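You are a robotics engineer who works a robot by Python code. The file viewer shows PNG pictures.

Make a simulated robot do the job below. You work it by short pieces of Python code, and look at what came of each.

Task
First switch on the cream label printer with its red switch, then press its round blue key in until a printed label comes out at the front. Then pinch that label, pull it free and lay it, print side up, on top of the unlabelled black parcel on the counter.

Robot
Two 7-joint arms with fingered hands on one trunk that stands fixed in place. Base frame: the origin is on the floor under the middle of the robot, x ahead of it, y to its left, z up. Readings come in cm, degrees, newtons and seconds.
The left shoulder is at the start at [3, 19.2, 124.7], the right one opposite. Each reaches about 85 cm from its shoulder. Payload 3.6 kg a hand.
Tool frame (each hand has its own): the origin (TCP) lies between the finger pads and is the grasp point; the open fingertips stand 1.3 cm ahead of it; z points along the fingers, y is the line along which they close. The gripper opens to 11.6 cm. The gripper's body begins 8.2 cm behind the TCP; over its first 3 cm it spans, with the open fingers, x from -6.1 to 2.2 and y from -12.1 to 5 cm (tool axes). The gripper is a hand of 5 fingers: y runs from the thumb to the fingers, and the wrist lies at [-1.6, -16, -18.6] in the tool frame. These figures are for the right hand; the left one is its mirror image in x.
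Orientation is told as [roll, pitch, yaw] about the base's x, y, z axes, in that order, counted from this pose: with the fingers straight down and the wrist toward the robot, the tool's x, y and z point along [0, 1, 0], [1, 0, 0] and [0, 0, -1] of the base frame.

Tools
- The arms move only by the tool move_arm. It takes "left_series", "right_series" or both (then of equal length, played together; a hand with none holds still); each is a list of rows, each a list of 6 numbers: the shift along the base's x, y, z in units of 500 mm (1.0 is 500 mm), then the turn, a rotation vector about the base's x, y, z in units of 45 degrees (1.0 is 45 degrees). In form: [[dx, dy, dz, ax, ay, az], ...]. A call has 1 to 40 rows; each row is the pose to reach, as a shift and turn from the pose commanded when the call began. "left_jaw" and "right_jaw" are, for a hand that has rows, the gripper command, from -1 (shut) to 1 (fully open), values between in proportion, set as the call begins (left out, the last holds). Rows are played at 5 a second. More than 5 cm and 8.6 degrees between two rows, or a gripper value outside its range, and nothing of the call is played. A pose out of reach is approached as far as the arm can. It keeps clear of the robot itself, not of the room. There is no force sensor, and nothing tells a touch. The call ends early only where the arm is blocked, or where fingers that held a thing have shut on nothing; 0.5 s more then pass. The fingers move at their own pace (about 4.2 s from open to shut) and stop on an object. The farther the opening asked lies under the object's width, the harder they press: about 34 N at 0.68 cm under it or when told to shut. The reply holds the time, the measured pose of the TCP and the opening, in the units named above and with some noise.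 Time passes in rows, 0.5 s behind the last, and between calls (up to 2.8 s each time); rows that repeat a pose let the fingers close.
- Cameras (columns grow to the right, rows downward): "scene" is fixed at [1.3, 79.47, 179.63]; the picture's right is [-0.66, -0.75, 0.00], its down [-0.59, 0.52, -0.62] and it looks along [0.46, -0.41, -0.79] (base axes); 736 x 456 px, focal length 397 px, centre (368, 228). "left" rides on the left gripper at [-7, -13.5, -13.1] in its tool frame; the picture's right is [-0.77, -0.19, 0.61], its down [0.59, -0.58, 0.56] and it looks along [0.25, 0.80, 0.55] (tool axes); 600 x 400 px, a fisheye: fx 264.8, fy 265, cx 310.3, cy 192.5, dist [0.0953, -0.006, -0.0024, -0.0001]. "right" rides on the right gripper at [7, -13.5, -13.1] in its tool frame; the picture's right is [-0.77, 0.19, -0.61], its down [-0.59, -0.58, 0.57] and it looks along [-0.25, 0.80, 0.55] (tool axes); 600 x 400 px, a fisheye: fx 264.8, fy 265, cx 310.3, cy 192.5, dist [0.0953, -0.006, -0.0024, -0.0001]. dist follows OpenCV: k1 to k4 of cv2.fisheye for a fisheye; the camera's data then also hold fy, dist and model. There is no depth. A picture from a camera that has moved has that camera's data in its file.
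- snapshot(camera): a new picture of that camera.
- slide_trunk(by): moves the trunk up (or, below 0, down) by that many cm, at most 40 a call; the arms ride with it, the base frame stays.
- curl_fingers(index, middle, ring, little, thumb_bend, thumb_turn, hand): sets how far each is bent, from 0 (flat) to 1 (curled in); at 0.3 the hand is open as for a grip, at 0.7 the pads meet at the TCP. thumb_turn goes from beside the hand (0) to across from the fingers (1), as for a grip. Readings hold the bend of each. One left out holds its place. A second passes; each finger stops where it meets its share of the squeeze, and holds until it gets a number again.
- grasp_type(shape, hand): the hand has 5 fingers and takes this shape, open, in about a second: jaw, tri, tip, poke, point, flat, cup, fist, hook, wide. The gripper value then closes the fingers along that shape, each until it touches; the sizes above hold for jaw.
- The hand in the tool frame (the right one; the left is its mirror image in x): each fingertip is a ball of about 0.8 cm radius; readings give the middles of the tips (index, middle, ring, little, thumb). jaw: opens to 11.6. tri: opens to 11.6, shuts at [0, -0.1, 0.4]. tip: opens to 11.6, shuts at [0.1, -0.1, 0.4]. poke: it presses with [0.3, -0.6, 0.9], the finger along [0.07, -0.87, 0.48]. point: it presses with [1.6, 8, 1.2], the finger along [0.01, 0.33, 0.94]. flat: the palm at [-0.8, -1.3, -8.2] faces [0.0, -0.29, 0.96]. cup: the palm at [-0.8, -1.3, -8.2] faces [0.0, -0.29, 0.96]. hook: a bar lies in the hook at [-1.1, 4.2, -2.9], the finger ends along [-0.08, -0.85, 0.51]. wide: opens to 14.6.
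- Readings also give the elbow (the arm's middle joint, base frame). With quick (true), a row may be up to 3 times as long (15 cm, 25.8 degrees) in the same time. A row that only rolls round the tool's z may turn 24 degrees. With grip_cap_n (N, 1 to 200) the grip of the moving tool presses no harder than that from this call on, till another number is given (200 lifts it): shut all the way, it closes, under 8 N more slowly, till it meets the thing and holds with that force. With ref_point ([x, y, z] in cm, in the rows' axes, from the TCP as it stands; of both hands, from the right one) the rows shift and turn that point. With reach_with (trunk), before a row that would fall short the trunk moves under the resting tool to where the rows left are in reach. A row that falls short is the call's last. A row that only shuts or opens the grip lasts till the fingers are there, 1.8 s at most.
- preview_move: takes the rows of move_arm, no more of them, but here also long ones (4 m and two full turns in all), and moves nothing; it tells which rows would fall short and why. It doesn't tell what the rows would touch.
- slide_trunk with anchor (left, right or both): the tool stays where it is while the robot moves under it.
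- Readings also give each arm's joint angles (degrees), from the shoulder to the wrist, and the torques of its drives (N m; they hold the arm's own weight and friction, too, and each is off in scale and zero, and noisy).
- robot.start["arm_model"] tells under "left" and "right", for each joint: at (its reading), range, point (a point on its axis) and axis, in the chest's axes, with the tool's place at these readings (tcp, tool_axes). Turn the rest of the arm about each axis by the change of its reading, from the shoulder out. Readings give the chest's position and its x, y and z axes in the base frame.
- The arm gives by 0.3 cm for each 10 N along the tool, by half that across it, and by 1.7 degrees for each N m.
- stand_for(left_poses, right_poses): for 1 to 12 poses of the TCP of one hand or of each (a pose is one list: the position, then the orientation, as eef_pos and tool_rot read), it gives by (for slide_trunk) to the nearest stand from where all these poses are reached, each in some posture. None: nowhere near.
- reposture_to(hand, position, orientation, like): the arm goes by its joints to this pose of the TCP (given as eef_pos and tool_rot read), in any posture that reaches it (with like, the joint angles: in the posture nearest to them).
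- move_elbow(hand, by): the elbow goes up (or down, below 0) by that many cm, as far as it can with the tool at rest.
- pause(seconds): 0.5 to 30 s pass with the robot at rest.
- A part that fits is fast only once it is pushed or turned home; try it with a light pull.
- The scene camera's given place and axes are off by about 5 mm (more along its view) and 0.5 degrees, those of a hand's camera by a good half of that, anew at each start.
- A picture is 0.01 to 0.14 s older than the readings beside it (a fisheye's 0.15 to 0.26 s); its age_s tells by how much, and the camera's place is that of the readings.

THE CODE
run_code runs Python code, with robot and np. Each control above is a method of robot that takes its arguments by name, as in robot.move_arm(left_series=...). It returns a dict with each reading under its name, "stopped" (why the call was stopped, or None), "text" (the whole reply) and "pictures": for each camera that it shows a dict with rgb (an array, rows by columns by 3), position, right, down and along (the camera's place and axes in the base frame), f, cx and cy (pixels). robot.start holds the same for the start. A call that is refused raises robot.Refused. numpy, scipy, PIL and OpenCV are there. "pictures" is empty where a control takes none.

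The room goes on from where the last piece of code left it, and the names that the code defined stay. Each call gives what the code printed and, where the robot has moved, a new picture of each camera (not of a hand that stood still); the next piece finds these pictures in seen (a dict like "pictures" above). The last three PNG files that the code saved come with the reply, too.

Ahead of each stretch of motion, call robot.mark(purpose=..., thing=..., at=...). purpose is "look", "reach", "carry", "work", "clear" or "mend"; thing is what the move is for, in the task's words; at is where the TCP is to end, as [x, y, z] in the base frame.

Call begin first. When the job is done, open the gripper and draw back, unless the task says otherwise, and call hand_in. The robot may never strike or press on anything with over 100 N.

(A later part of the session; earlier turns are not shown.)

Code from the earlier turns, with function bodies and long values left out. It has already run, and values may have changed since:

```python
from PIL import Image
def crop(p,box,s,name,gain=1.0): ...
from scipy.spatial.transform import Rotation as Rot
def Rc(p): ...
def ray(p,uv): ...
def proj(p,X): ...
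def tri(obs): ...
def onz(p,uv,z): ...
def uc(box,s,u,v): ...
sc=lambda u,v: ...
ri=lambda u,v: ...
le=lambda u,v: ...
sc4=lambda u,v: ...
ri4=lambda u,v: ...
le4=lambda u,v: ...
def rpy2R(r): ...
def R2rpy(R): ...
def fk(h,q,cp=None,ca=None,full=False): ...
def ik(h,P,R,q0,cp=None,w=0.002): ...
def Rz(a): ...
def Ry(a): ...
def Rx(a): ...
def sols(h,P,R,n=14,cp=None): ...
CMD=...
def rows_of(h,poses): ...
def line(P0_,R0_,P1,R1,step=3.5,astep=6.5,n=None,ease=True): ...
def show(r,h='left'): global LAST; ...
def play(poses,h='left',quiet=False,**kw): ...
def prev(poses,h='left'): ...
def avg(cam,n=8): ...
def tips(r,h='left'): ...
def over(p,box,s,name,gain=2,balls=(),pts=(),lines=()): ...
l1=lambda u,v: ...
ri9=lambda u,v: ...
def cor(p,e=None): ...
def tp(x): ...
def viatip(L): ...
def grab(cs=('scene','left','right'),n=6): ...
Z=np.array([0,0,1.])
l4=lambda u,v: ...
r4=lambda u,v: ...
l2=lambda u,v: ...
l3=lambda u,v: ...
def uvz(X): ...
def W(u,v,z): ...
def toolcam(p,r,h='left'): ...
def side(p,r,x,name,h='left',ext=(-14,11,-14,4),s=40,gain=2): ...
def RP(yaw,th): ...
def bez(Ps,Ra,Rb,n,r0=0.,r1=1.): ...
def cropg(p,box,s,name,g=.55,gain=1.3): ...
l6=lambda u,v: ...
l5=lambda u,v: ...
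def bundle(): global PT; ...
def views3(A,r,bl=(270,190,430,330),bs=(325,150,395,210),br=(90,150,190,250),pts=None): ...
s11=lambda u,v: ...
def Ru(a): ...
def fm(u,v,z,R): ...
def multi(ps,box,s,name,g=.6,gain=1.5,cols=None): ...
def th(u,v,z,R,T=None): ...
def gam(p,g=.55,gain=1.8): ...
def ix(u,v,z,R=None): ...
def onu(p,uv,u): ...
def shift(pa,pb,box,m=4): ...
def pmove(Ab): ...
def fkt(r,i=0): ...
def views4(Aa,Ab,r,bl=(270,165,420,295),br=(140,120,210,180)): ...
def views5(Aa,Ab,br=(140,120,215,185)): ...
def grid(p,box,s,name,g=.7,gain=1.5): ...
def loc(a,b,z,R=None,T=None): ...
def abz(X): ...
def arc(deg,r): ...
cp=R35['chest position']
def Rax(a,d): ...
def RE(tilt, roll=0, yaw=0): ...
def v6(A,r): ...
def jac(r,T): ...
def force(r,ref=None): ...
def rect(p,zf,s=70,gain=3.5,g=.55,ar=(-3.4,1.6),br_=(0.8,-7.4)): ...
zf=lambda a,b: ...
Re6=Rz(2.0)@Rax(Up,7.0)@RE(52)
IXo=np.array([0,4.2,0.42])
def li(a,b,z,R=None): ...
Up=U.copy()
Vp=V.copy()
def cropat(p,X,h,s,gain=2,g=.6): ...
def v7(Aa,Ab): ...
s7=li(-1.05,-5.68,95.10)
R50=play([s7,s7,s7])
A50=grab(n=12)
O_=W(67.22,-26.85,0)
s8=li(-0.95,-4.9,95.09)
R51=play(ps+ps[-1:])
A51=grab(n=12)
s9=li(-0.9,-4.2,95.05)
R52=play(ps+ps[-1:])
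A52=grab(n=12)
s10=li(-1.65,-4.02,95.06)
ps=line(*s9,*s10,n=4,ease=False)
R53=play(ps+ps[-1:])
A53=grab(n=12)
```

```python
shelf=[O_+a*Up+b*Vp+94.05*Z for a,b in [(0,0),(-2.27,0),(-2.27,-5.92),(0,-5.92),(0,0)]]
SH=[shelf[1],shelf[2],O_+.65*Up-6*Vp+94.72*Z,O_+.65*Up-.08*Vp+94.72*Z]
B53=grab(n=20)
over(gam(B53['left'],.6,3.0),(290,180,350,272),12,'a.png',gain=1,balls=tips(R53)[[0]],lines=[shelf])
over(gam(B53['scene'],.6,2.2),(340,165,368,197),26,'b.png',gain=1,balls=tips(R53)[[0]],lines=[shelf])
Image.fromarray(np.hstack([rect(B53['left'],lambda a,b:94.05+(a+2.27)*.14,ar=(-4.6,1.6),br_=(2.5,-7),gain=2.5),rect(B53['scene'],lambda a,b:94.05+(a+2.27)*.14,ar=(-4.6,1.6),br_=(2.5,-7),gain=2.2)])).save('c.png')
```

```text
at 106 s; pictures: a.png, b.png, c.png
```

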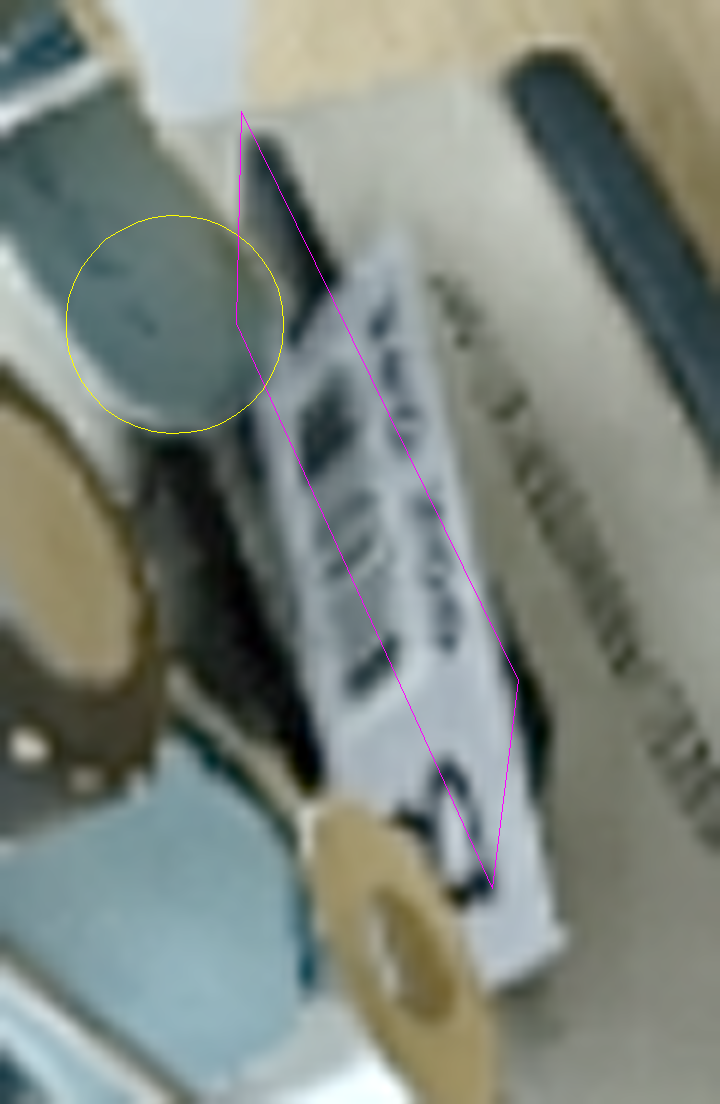

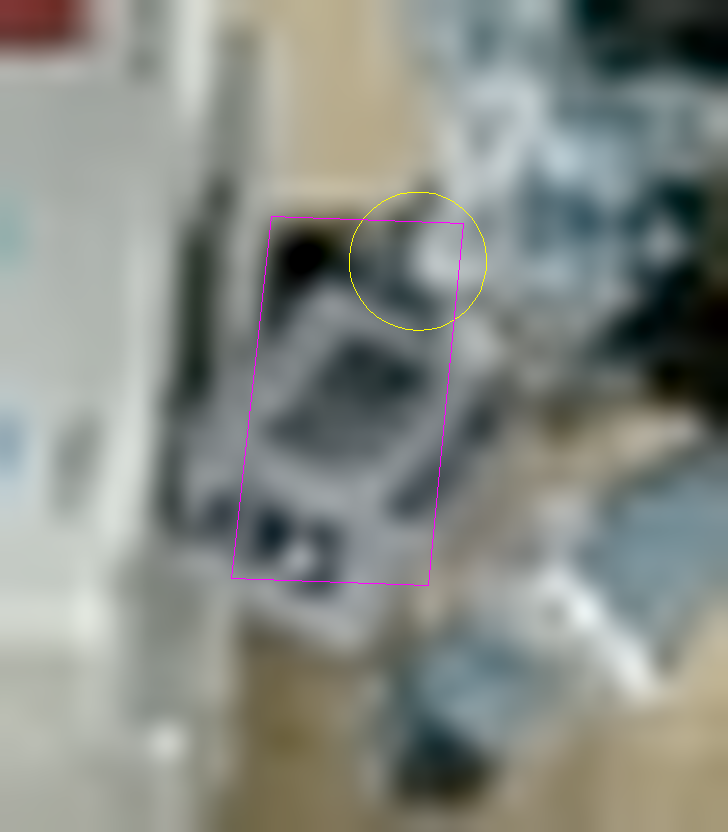

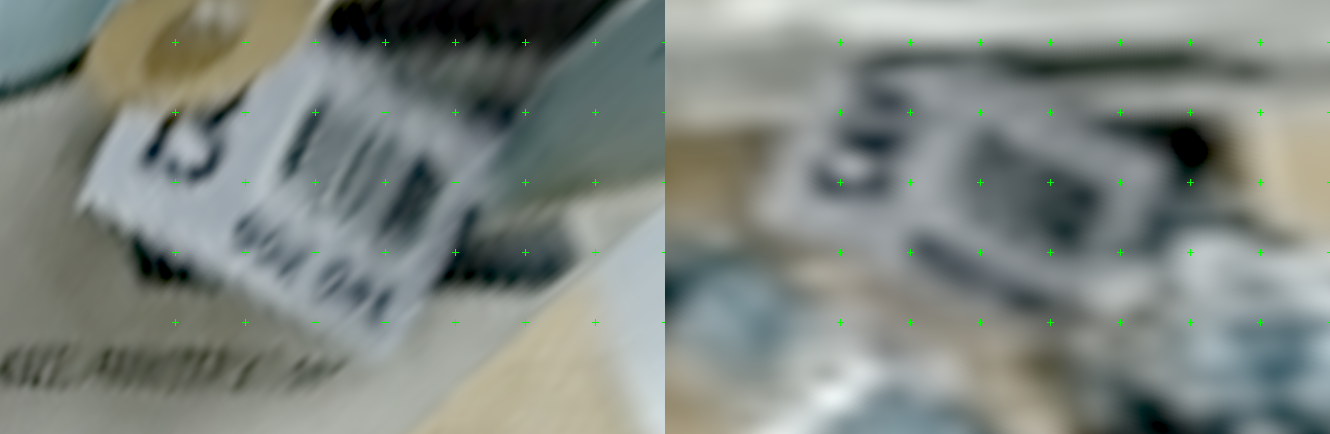

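```python
def nailp(deg,r,z):
    t=np.radians(deg);return li(0.62-r*np.sin(t)-0.3,-r*np.cos(t)+0.25,z)
ps=[nailp(d,r,z) for d,r,z in zip(np.linspace(24.8,37,8)[1:],[4.76,4.8,4.83,4.85,4.87,4.89,4.92],[95.06,95.06,95.05,95.05,95.04,95.03,95.02])]
robot.mark(purpose='mend',thing='printed label',at=[float(x) for x in ps[-1][0]])
R54=play(ps+ps[-1:])
print([abz(t) for t in tips(R54)[[0,4]]],force(R54,R51))
A54=grab(n=14);pmove(A54)
zl=lambda a,b:94.05+(a+2.27)*.14
def v8(Aa,Ab):
    multi([Aa['left'],Ab['left']],(280,175,355,290),8,'a.png',g=.6,gain=3)
    multi([Aa['scene'],Ab['scene']],(340,160,368,198),18,'b.png',g=.6,gain=2.2)
    Image.fromarray(np.hstack([rect(Ab[c],zl,ar=(-5.1,1.6),br_=(2.5,-7),gain=2.4) for c in ('left','scene')])).save('c.png')
v8(B53,A54)
```

```text
stopped None t 107.6
  eef_pos [63.77, 26.3, 95.87]
  tool_rot [52.1, 7.0, -39.8]
  gripper_width 7.02
  bend [0.46, 0.92, 0.95, 0.96, 0.46, 0.99]
  fingertips [[0.0, 4.27, 0.52], [0.89, -2.1, -4.1], [2.45, -2.61, -5.14], [3.52, -2.82, -5.99], [0.04, -4.46, 0.55]]
  joint angles [55.9, 75.6, -46.2, 116.5, 32.5, -56.5, 1.3]
  joint torques [8.94, 5.39, 7.68, 0.98, -1.47, 0.67, -0.06]
  elbow [23.64, 45.79, 110.11]
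  cmd [63.85 26.46 95.79] [ 52.    7.  -39.6] chest [4.35, 0.13, 112.72]
[array([-2.74, -3.79, 95.03]), array([-3.48,  4.84, 96.11])] [-1.84  1.74  1.15]
[ 70.64 -30.02  96.5 ] [-0.09  0.16  0.  ] 0.96
[ 79.98 -30.49  99.3 ] [-0.06  0.16  0.  ] 0.95
[ 85.24 -26.55  91.  ] [-0.03 -0.05  0.  ] 0.99
[ 69.75 -24.98  91.  ] [-0.02  0.2   0.  ] 0.94
at 108 s; pictures: scene, left, a.png, b.png, c.png
```

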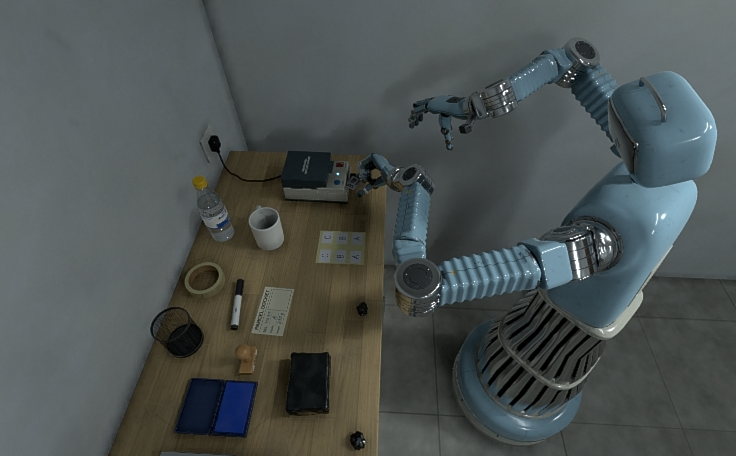

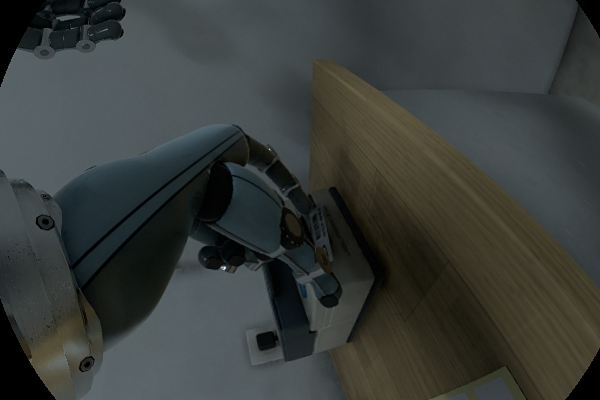

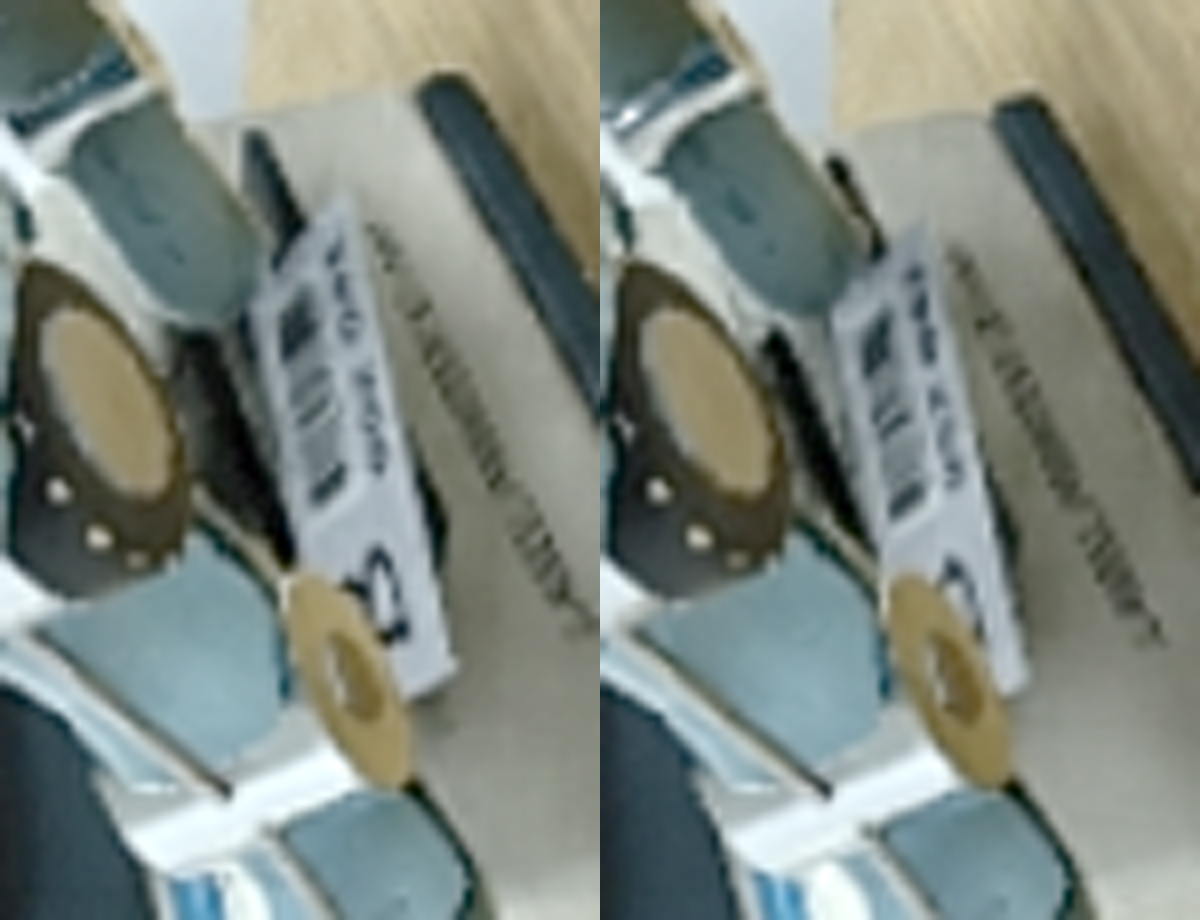

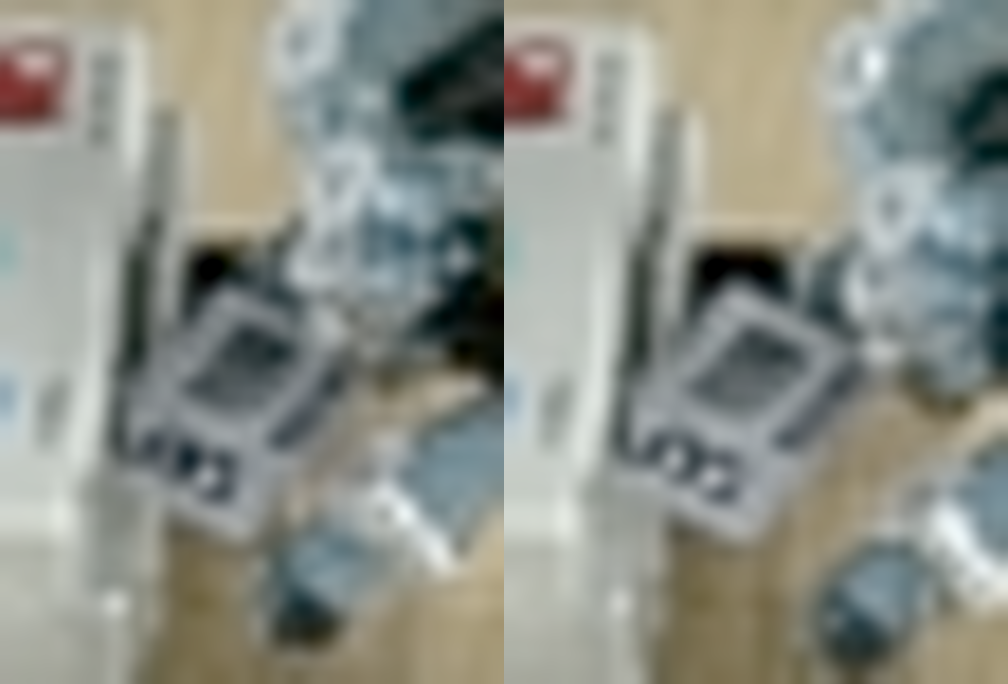

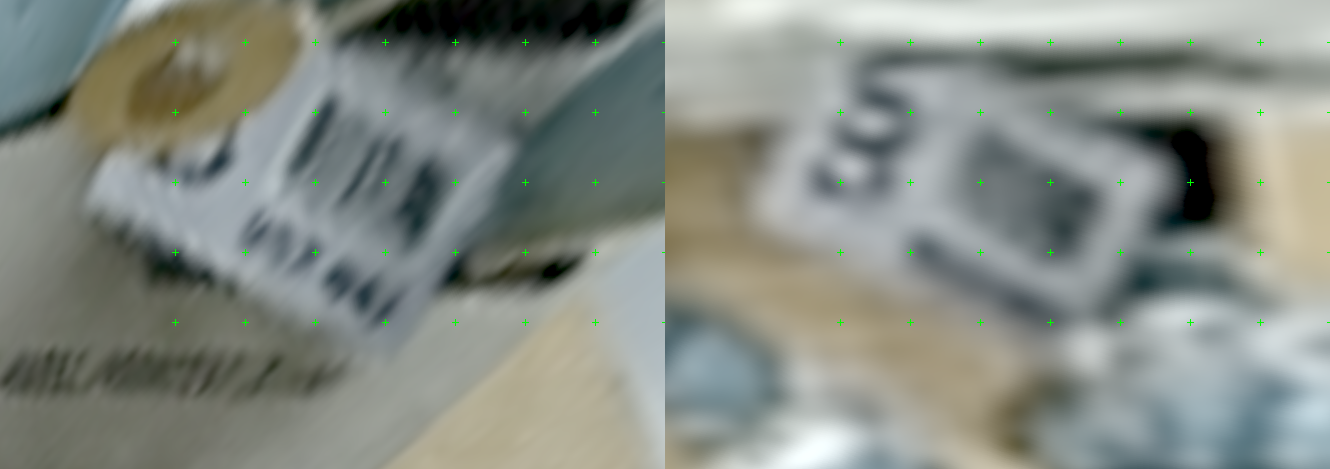

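```python
wp=[(-2.95,-4.0,95.05),(-3.35,-4.25,94.9),(-3.6,-4.35,94.5),(-3.62,-4.25,94.05),(-3.62,-3.95,93.9),(-3.72,-3.65,93.88),(-3.88,-3.4,93.86),(-4.02,-3.18,93.84),(-4.14,-3.0,93.82)]
ps=[li(*w) for w in wp]
robot.mark(purpose='mend',thing='printed label',at=[float(x) for x in ps[-1][0]])
R55=play(ps+ps[-1:])
print([abz(t) for t in tips(R55)[[0,4]]],force(R55,R51))
A55=grab(n=14);pmove(A55)
v8(A54,A55)
```

```text
stopped None t 109.7
  eef_pos [62.27, 25.76, 94.67]
  tool_rot [52.1, 6.9, -39.9]
  gripper_width 7.02
  bend [0.46, 0.92, 0.95, 0.96, 0.46, 0.99]
  fingertips [[-0.01, 4.18, 0.5], [0.89, -2.1, -4.1], [2.45, -2.61, -5.14], [3.52, -2.82, -5.99], [0.04, -4.46, 0.55]]
  joint angles [54.4, 76.6, -47.3, 120.2, 29.3, -57.4, 5.1]
  joint torques [8.05, 5.6, 7.6, 1.44, -1.52, 0.54, 0.0]
  elbow [23.17, 46.13, 110.02]
  cmd [62.31 25.88 94.59] [ 52.    7.  -39.6] chest [4.35, -0.04, 112.64]
[array([-4.22, -3.03, 93.86]), array([-4.91,  5.52, 94.9 ])] [-0.79  0.42  1.18]
[ 70.64 -30.02  96.5 ] [-0.09  0.16  0.  ] 0.96
[ 79.98 -30.49  99.3 ] [-0.06  0.16  0.  ] 0.95
[ 85.24 -26.55  91.  ] [-0.03 -0.05  0.  ] 0.99
[ 69.75 -24.98  91.  ] [-0.06  0.2   0.  ] 0.96
at 110 s; pictures: scene, left, a.png, b.png, c.png
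```

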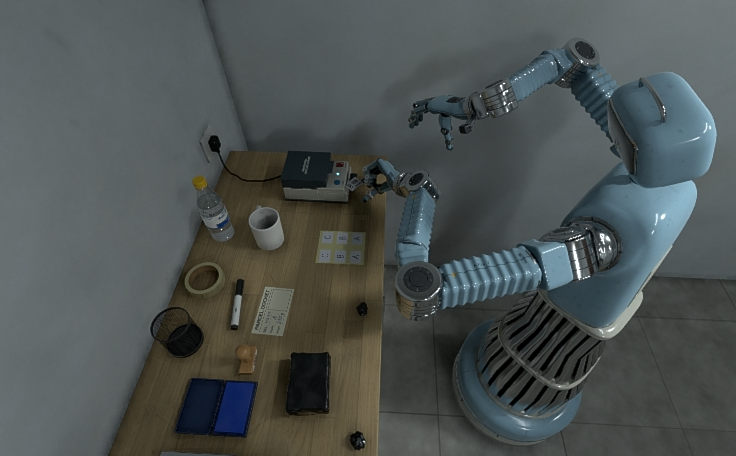

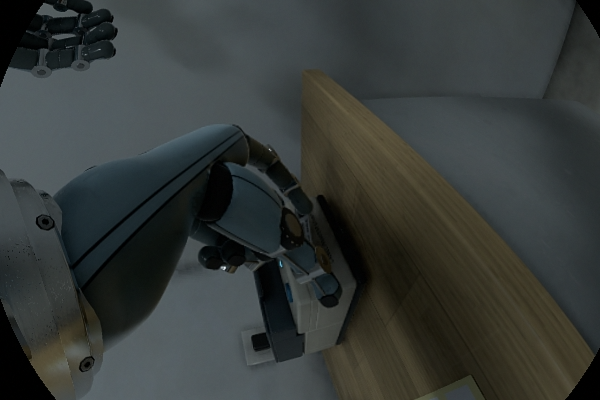

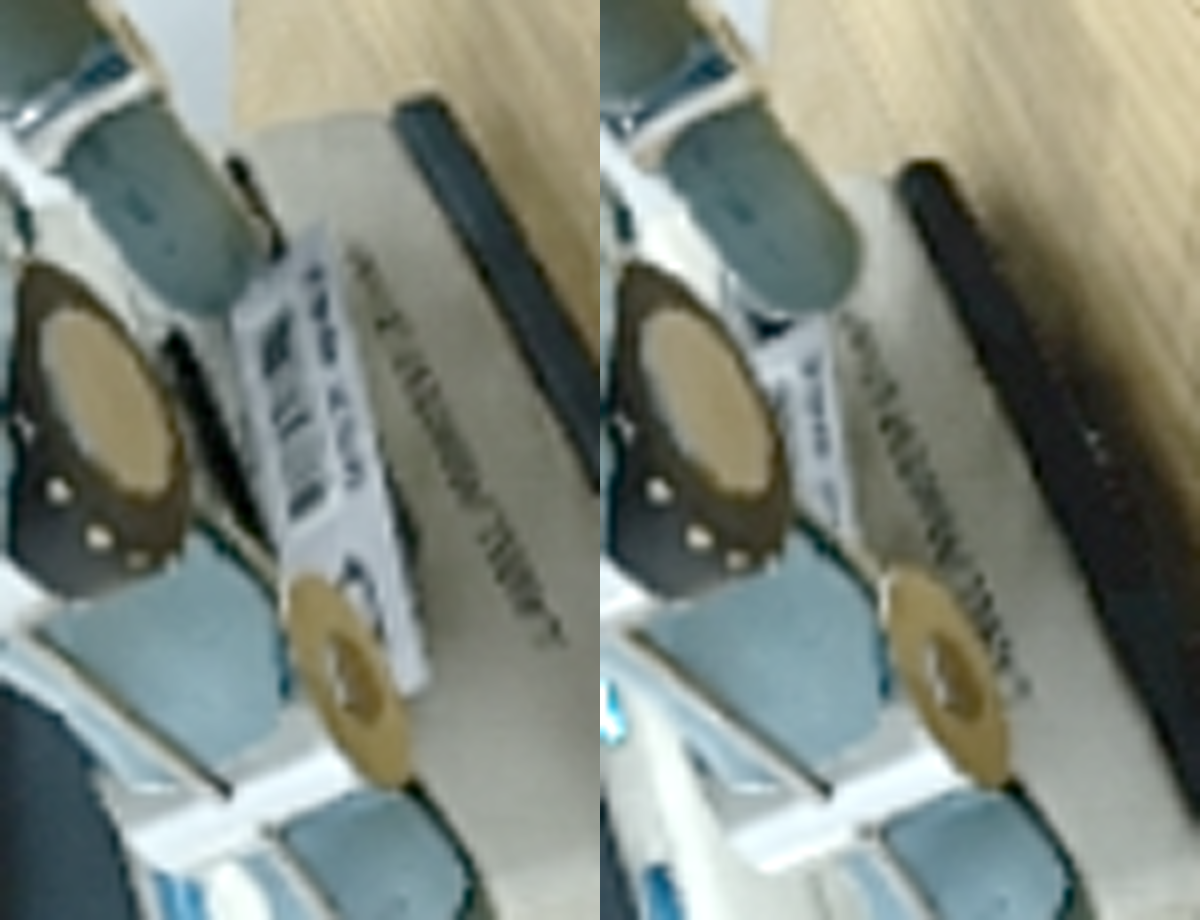

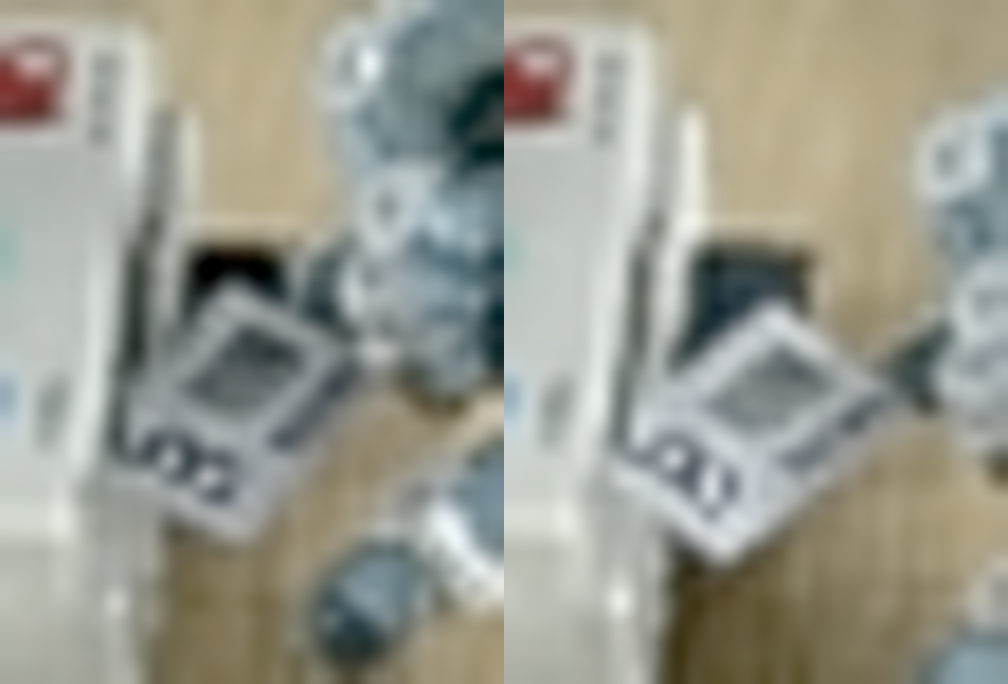

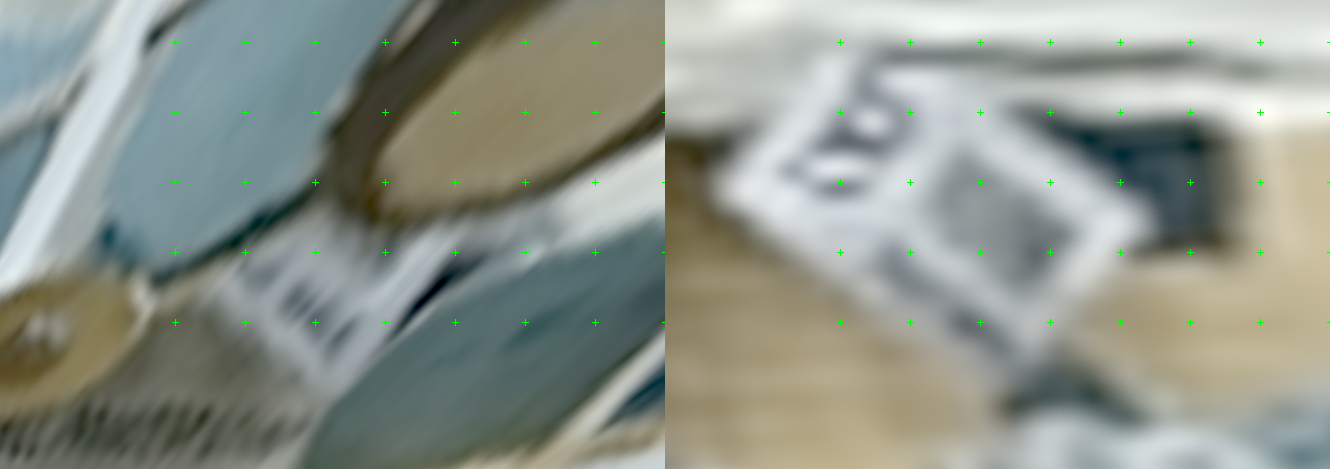

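```python
Rp=RP(45,12)
P0c,R0c=CMD['left']
Ppre=O_-6.6*Up-2.1*Vp+96.3*Z
path=bez([P0c,P0c-2.5*Up-1.2*Vp+0.3*Z,Ppre-2.0*Up+0.6*Z,Ppre],R0c,Rp,19,r0=0.1,r1=1.0)
print(np.degrees(Rot.from_matrix(Rp@R0c.T).magnitude()))
prev(path)
q=np.array(R55['left_joint angles'])
ft=np.array(R55['left_fingertips'])
for P,R in path[::2]:
    q,e=ik('left',P,R,q,cp)
    pts=fk('left',q,cp,full=True)[2]
    print(q.round(),round(e,2),abz(P+R@ft[0]),abz(P+R@ft[4]),'cam',uvz(P+R@np.array([-7,-13.5,-13.1])),'wr',uvz(pts[5]).round())
```

```text
97.17910002738766
every row is in reach
left fingertips at the last pose, as now bent (base frame): [[64.2, 23.3, 100.3], [59.5, 19.9, 95.1], [57.6, 20.2, 94.8], [56.2, 20.4, 94.8], [63.0, 22.1, 91.9]]
[ 52.  75. -50. 120.  29. -57.   5.] 0.0 [-4.15 -3.   93.77] [-4.88  5.55 94.83] cam [ 46.5  -14.14  98.77] wr [ 47. -13. 109.]
[ 51.  74. -49. 120.  27. -58.   7.] 0.0 [-4.54 -3.23 93.93] [-5.34  5.33 94.83] cam [ 45.97 -14.4   98.55] wr [ 47. -13. 109.]
[ 46.  72. -47. 123.  16. -60.  15.] 0.0 [-5.02 -3.67 94.62] [-6.21  4.89 94.52] cam [ 44.69 -15.19  96.87] wr [ 45. -12. 107.]
[ 38.  66. -44. 125.  -4. -63.  26.] 0.0 [-5.46 -4.12 95.82] [-7.22  4.14 94.  ] cam [ 43.15 -16.94  94.14] wr [ 43. -12. 104.]
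[ 32.  57. -44. 124. -27. -67.  37.] 0.0 [-5.76 -4.36 97.3 ] [-8.03  3.01 93.4 ] cam [ 41.96 -19.93  91.06] wr [ 40. -13.  99.]
[ 29.  48. -46. 117. -50. -71.  52.] 0.0 [-5.88 -4.2  98.7 ] [-8.42  1.62 92.84] cam [ 41.59 -24.    88.38] wr [ 38. -16.  94.]
[ 30.  39. -49. 106. -68. -78.  67.] 0.0 [-5.8  -3.68 99.71] [-8.29  0.18 92.39] cam [ 42.15 -28.43  86.64] wr [ 38. -19.  90.]
[ 33.  32. -50.  94. -78. -86.  80.] 0.0 [ -5.59  -2.98 100.2 ] [-7.8  -1.01 92.08] cam [ 43.32 -32.34  85.88] wr [ 38. -23.  87.]
[ 35.  27. -49.  84. -83. -93.  89.] 0.0 [ -5.35  -2.36 100.3 ] [-7.24 -1.79 91.89] cam [ 44.49 -34.99  85.77] wr [ 39. -26.  85.]
[ 37.  24. -49.  80. -85. -95.  93.] 0.0 [ -5.24  -2.11 100.28] [-6.99 -2.06 91.82] cam [ 45.   -35.95  85.82] wr [ 39. -27.  85.]
at 110 s; pictures: scene
```

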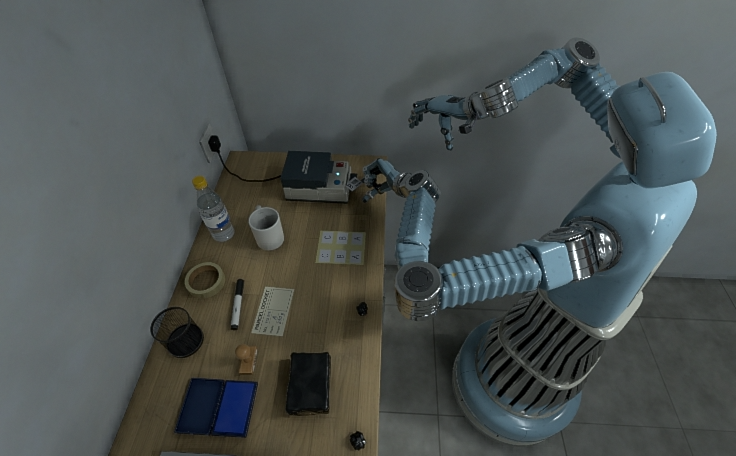

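```python
robot.mark(purpose='reach',thing='printed label',at=[float(x) for x in Ppre])
R56=play(path+path[-1:])
A56=grab(n=12);pmove(A56)
over(gam(A56['left'],.6,2.0),(270,170,410,330),6,'a.png',gain=1,balls=tips(R56)[[0,4]],lines=[shelf])
over(gam(A56['right'],.7,1.4),(115,110,205,190),10,'b.png',gain=1,balls=tips(R56)[[0,4]],lines=[shelf])
Image.fromarray(np.hstack([rect(A56[c],zl,ar=(-5.1,1.6),br_=(2.5,-7),gain=1.8) for c in ('right','scene')])).save('c.png')
```

```text
stopped None t 113.8
  eef_pos [63.45, 22.4, 96.31]
  tool_rot [0.1, -77.9, 44.9]
  gripper_width 7.02
  bend [0.46, 0.92, 0.95, 0.96, 0.46, 0.99]
  fingertips [[-0.01, 4.18, 0.5], [0.89, -2.1, -4.1], [2.45, -2.61, -5.14], [3.52, -2.82, -5.99], [0.04, -4.46, 0.55]]
  joint angles [38.5, 23.4, -43.4, 81.0, -88.7, -91.4, 91.8]
  joint torques [8.76, 1.6, 4.34, 7.01, -1.84, -0.07, -0.13]
  elbow [25.49, 27.45, 88.14]
  cmd [63.34 22.39 96.3 ] [ -0. -78.  45.] chest [4.35, -0.05, 112.65]
[ 70.64 -30.02  96.5 ] [-0.09  0.16  0.  ] 0.97
[ 79.98 -30.49  99.3 ] [-0.06  0.16  0.  ] 0.95
[ 85.24 -26.55  91.  ] [-0.03 -0.05  0.  ] 0.99
[ 69.75 -24.98  91.  ] [-0.06  0.2   0.  ] 0.98
at 114 s; pictures: scene, left, a.png, b.png, c.png
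```

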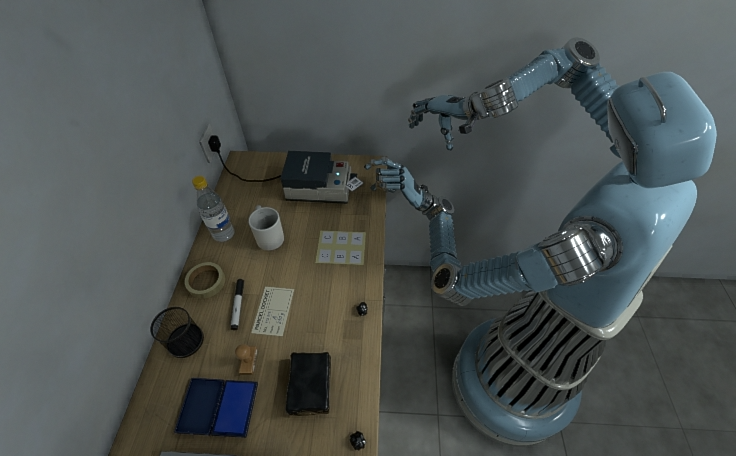

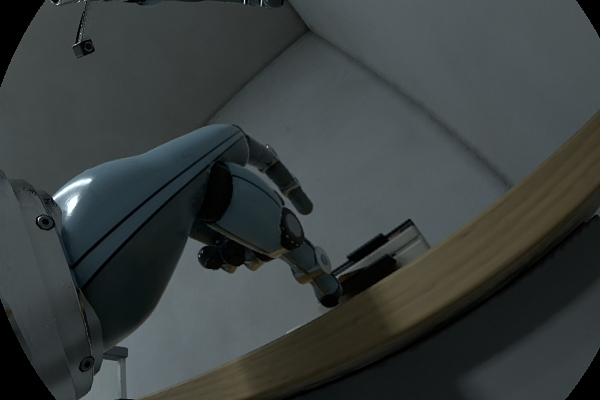

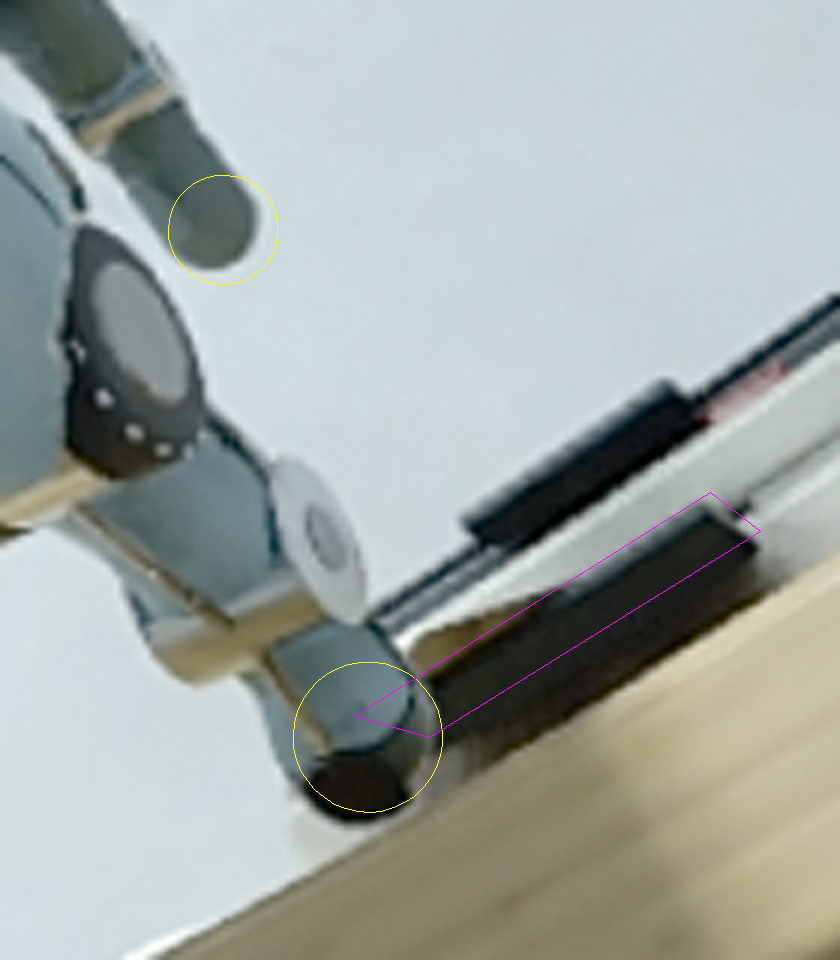

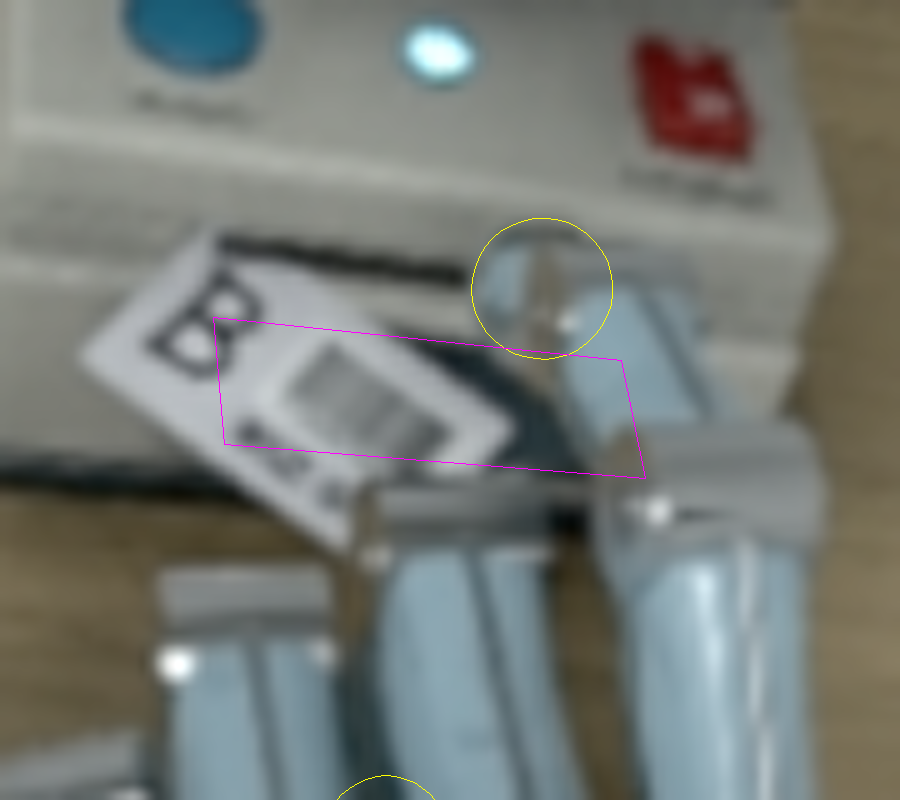

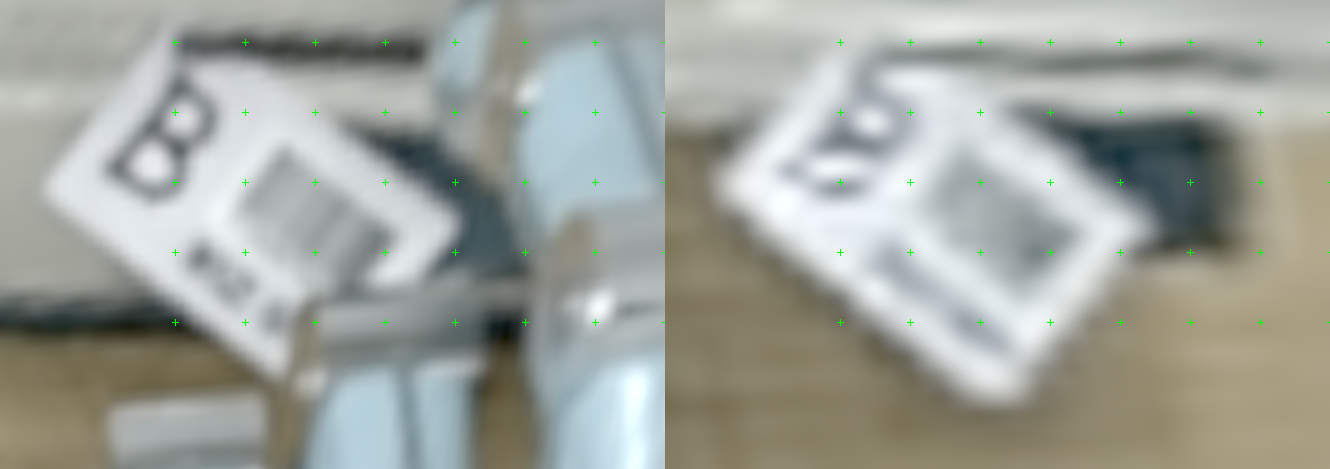

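```python
Pa=O_-3.32*Up-2.02*Vp+94.4*Z
path=bez([Ppre,Ppre-1.6*Z+0.2*Up,Pa-2.2*Up,Pa],Rp,Rp,11)
robot.mark(purpose='reach',thing='printed label',at=[float(x) for x in Pa])
R57=play(path+path[-1:],left_jaw=-0.53)
print([abz(t) for t in tips(R57)[[0,4]]])
A57=grab(n=12);pmove(A57)
def v9(A,r):
    over(gam(A['left'],.6,2.0),(260,170,380,300),7,'a.png',gain=1,balls=tips(r)[[0,4]],lines=[shelf])
    over(gam(A['right'],.7,1.4),(115,110,205,190),9,'b.png',gain=1,balls=tips(r)[[0,4]],lines=[shelf])
    over(gam(A['scene'],.7,1.8),(340,160,385,200),18,'c.png',gain=1,balls=tips(r)[[0,4]],lines=[shelf])
v9(A57,R57)
```

```text
stopped None t 116.3
  eef_pos [65.48, 24.7, 94.28]
  tool_rot [0.7, -77.8, 44.4]
  gripper_width 2.75
  bend [0.6, 0.92, 0.95, 0.96, 0.6, 1.0]
  fingertips [[-0.02, 2.05, 0.56], [0.94, -2.04, -4.21], [2.64, -2.73, -5.03], [3.74, -2.88, -6.01], [-0.14, -2.26, 0.45]]
  joint angles [40.0, 23.5, -42.5, 72.6, -87.7, -89.8, 99.0]
  joint torques [9.12, 2.46, 4.34, 6.74, -1.84, -0.22, -0.1]
  elbow [26.07, 27.06, 88.58]
  cmd [65.6  24.77 94.4 ] [ -0. -78.  45.] chest [4.36, -0.06, 112.65]
[array([-2.47, -2.01, 96.17]), array([-3.49, -2.12, 91.98])]
[ 70.64 -30.02  96.5 ] [-0.09  0.16  0.  ] 0.97
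[ 79.98 -30.49  99.3 ] [-0.06  0.16  0.  ] 0.95
[ 85.24 -26.55  91.  ] [-0.03 -0.05  0.  ] 0.99
[ 69.75 -24.98  91.  ] [-0.06  0.2   0.  ] 0.98
at 116 s; pictures: scene, left, a.png, b.png, c.png
```

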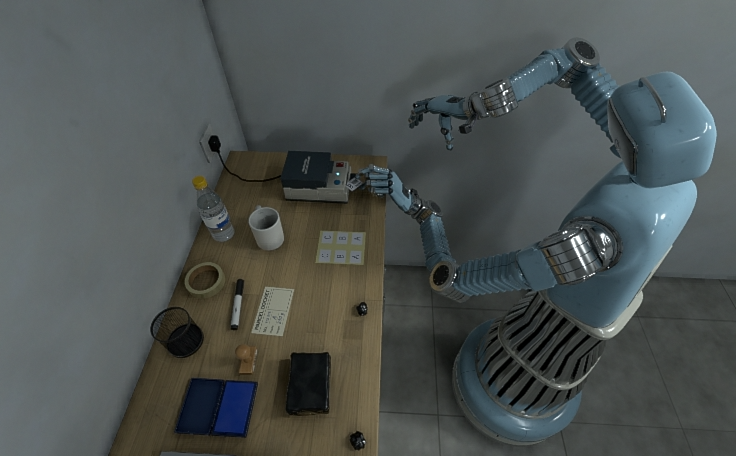

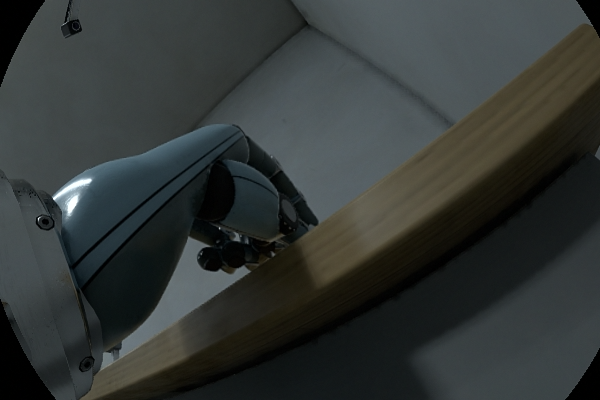

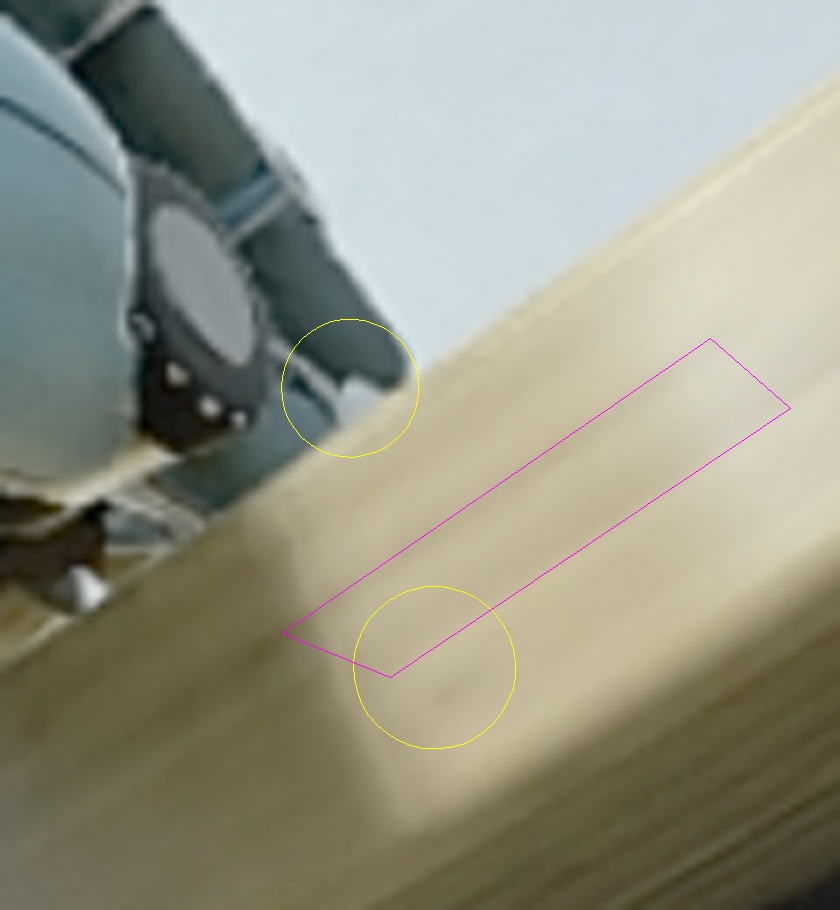

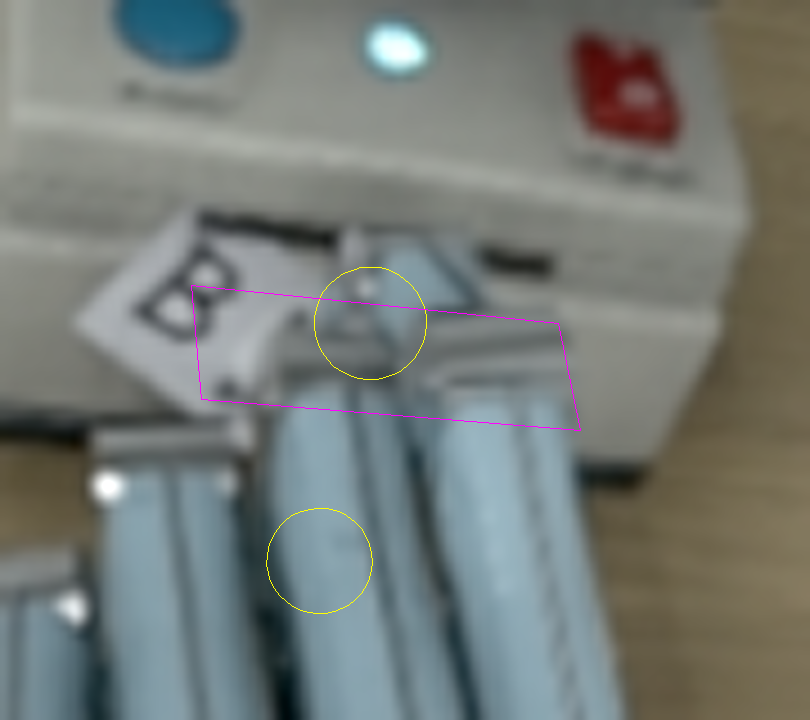

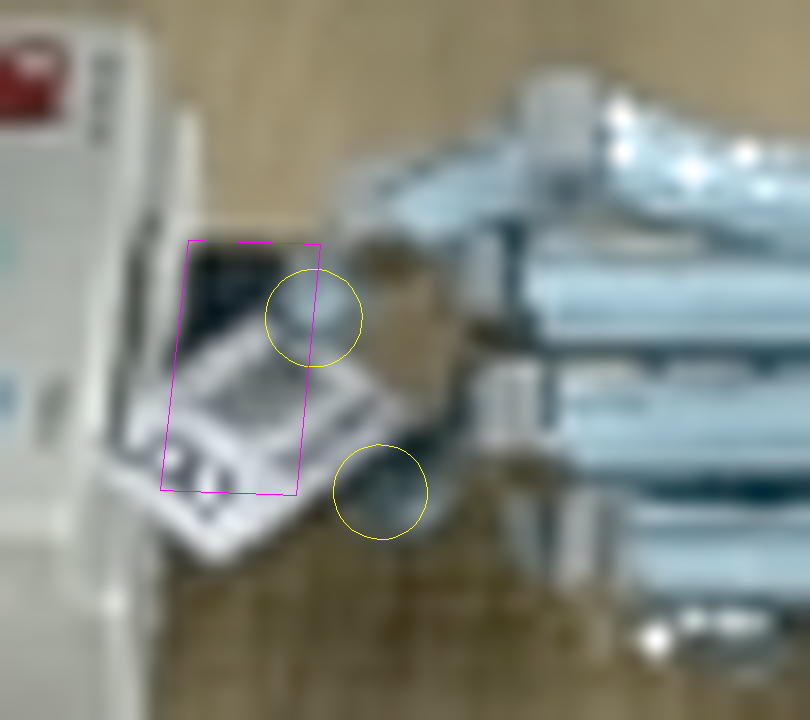

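```python
Pb=O_-3.15*Up-2.0*Vp+95.0*Z
robot.mark(purpose='reach',thing='printed label',at=[float(x) for x in Pb])
ps=[(Pa+0.17*Up+0.05*Z,Rp)]+line(Pa+0.17*Up+0.05*Z,Rp,Pb,Rp,n=4)
R58=play(ps+ps[-1:],left_jaw=-0.86,grip_cap_n=7)
print([abz(t) for t in tips(R58)[[0,4]]])
A58=grab(n=12)
v9(A58,R58)
multi([A57['scene'],A58['scene']],(342,168,374,196),22,'a.png',g=.6,gain=2.0)
```

```text
stopped None t 118.0
  eef_pos [65.64, 24.88, 94.91]
  tool_rot [0.7, -77.8, 44.4]
  gripper_width 1.1
  bend [0.67, 0.94, 0.97, 0.98, 0.66, 1.0]
  fingertips [[-0.14, 1.22, 0.33], [1.02, -1.96, -4.42], [2.55, -2.67, -5.49], [3.67, -2.85, -6.4], [-0.19, -1.45, 0.38]]
  joint angles [40.2, 23.9, -42.1, 73.7, -87.4, -89.3, 98.2]
  joint torques [9.63, 2.4, 4.07, 6.41, -1.94, -0.25, -0.08]
  elbow [26.17, 27.22, 88.57]
  cmd [65.7 24.9 95. ] [ -0. -78.  45.] chest [4.35, -0.06, 112.65]
[array([-2.63, -2.11, 96.03]), array([-3.15, -2.16, 93.41])]
at 118 s; pictures: scene, left, b.png, c.png, a.png
```

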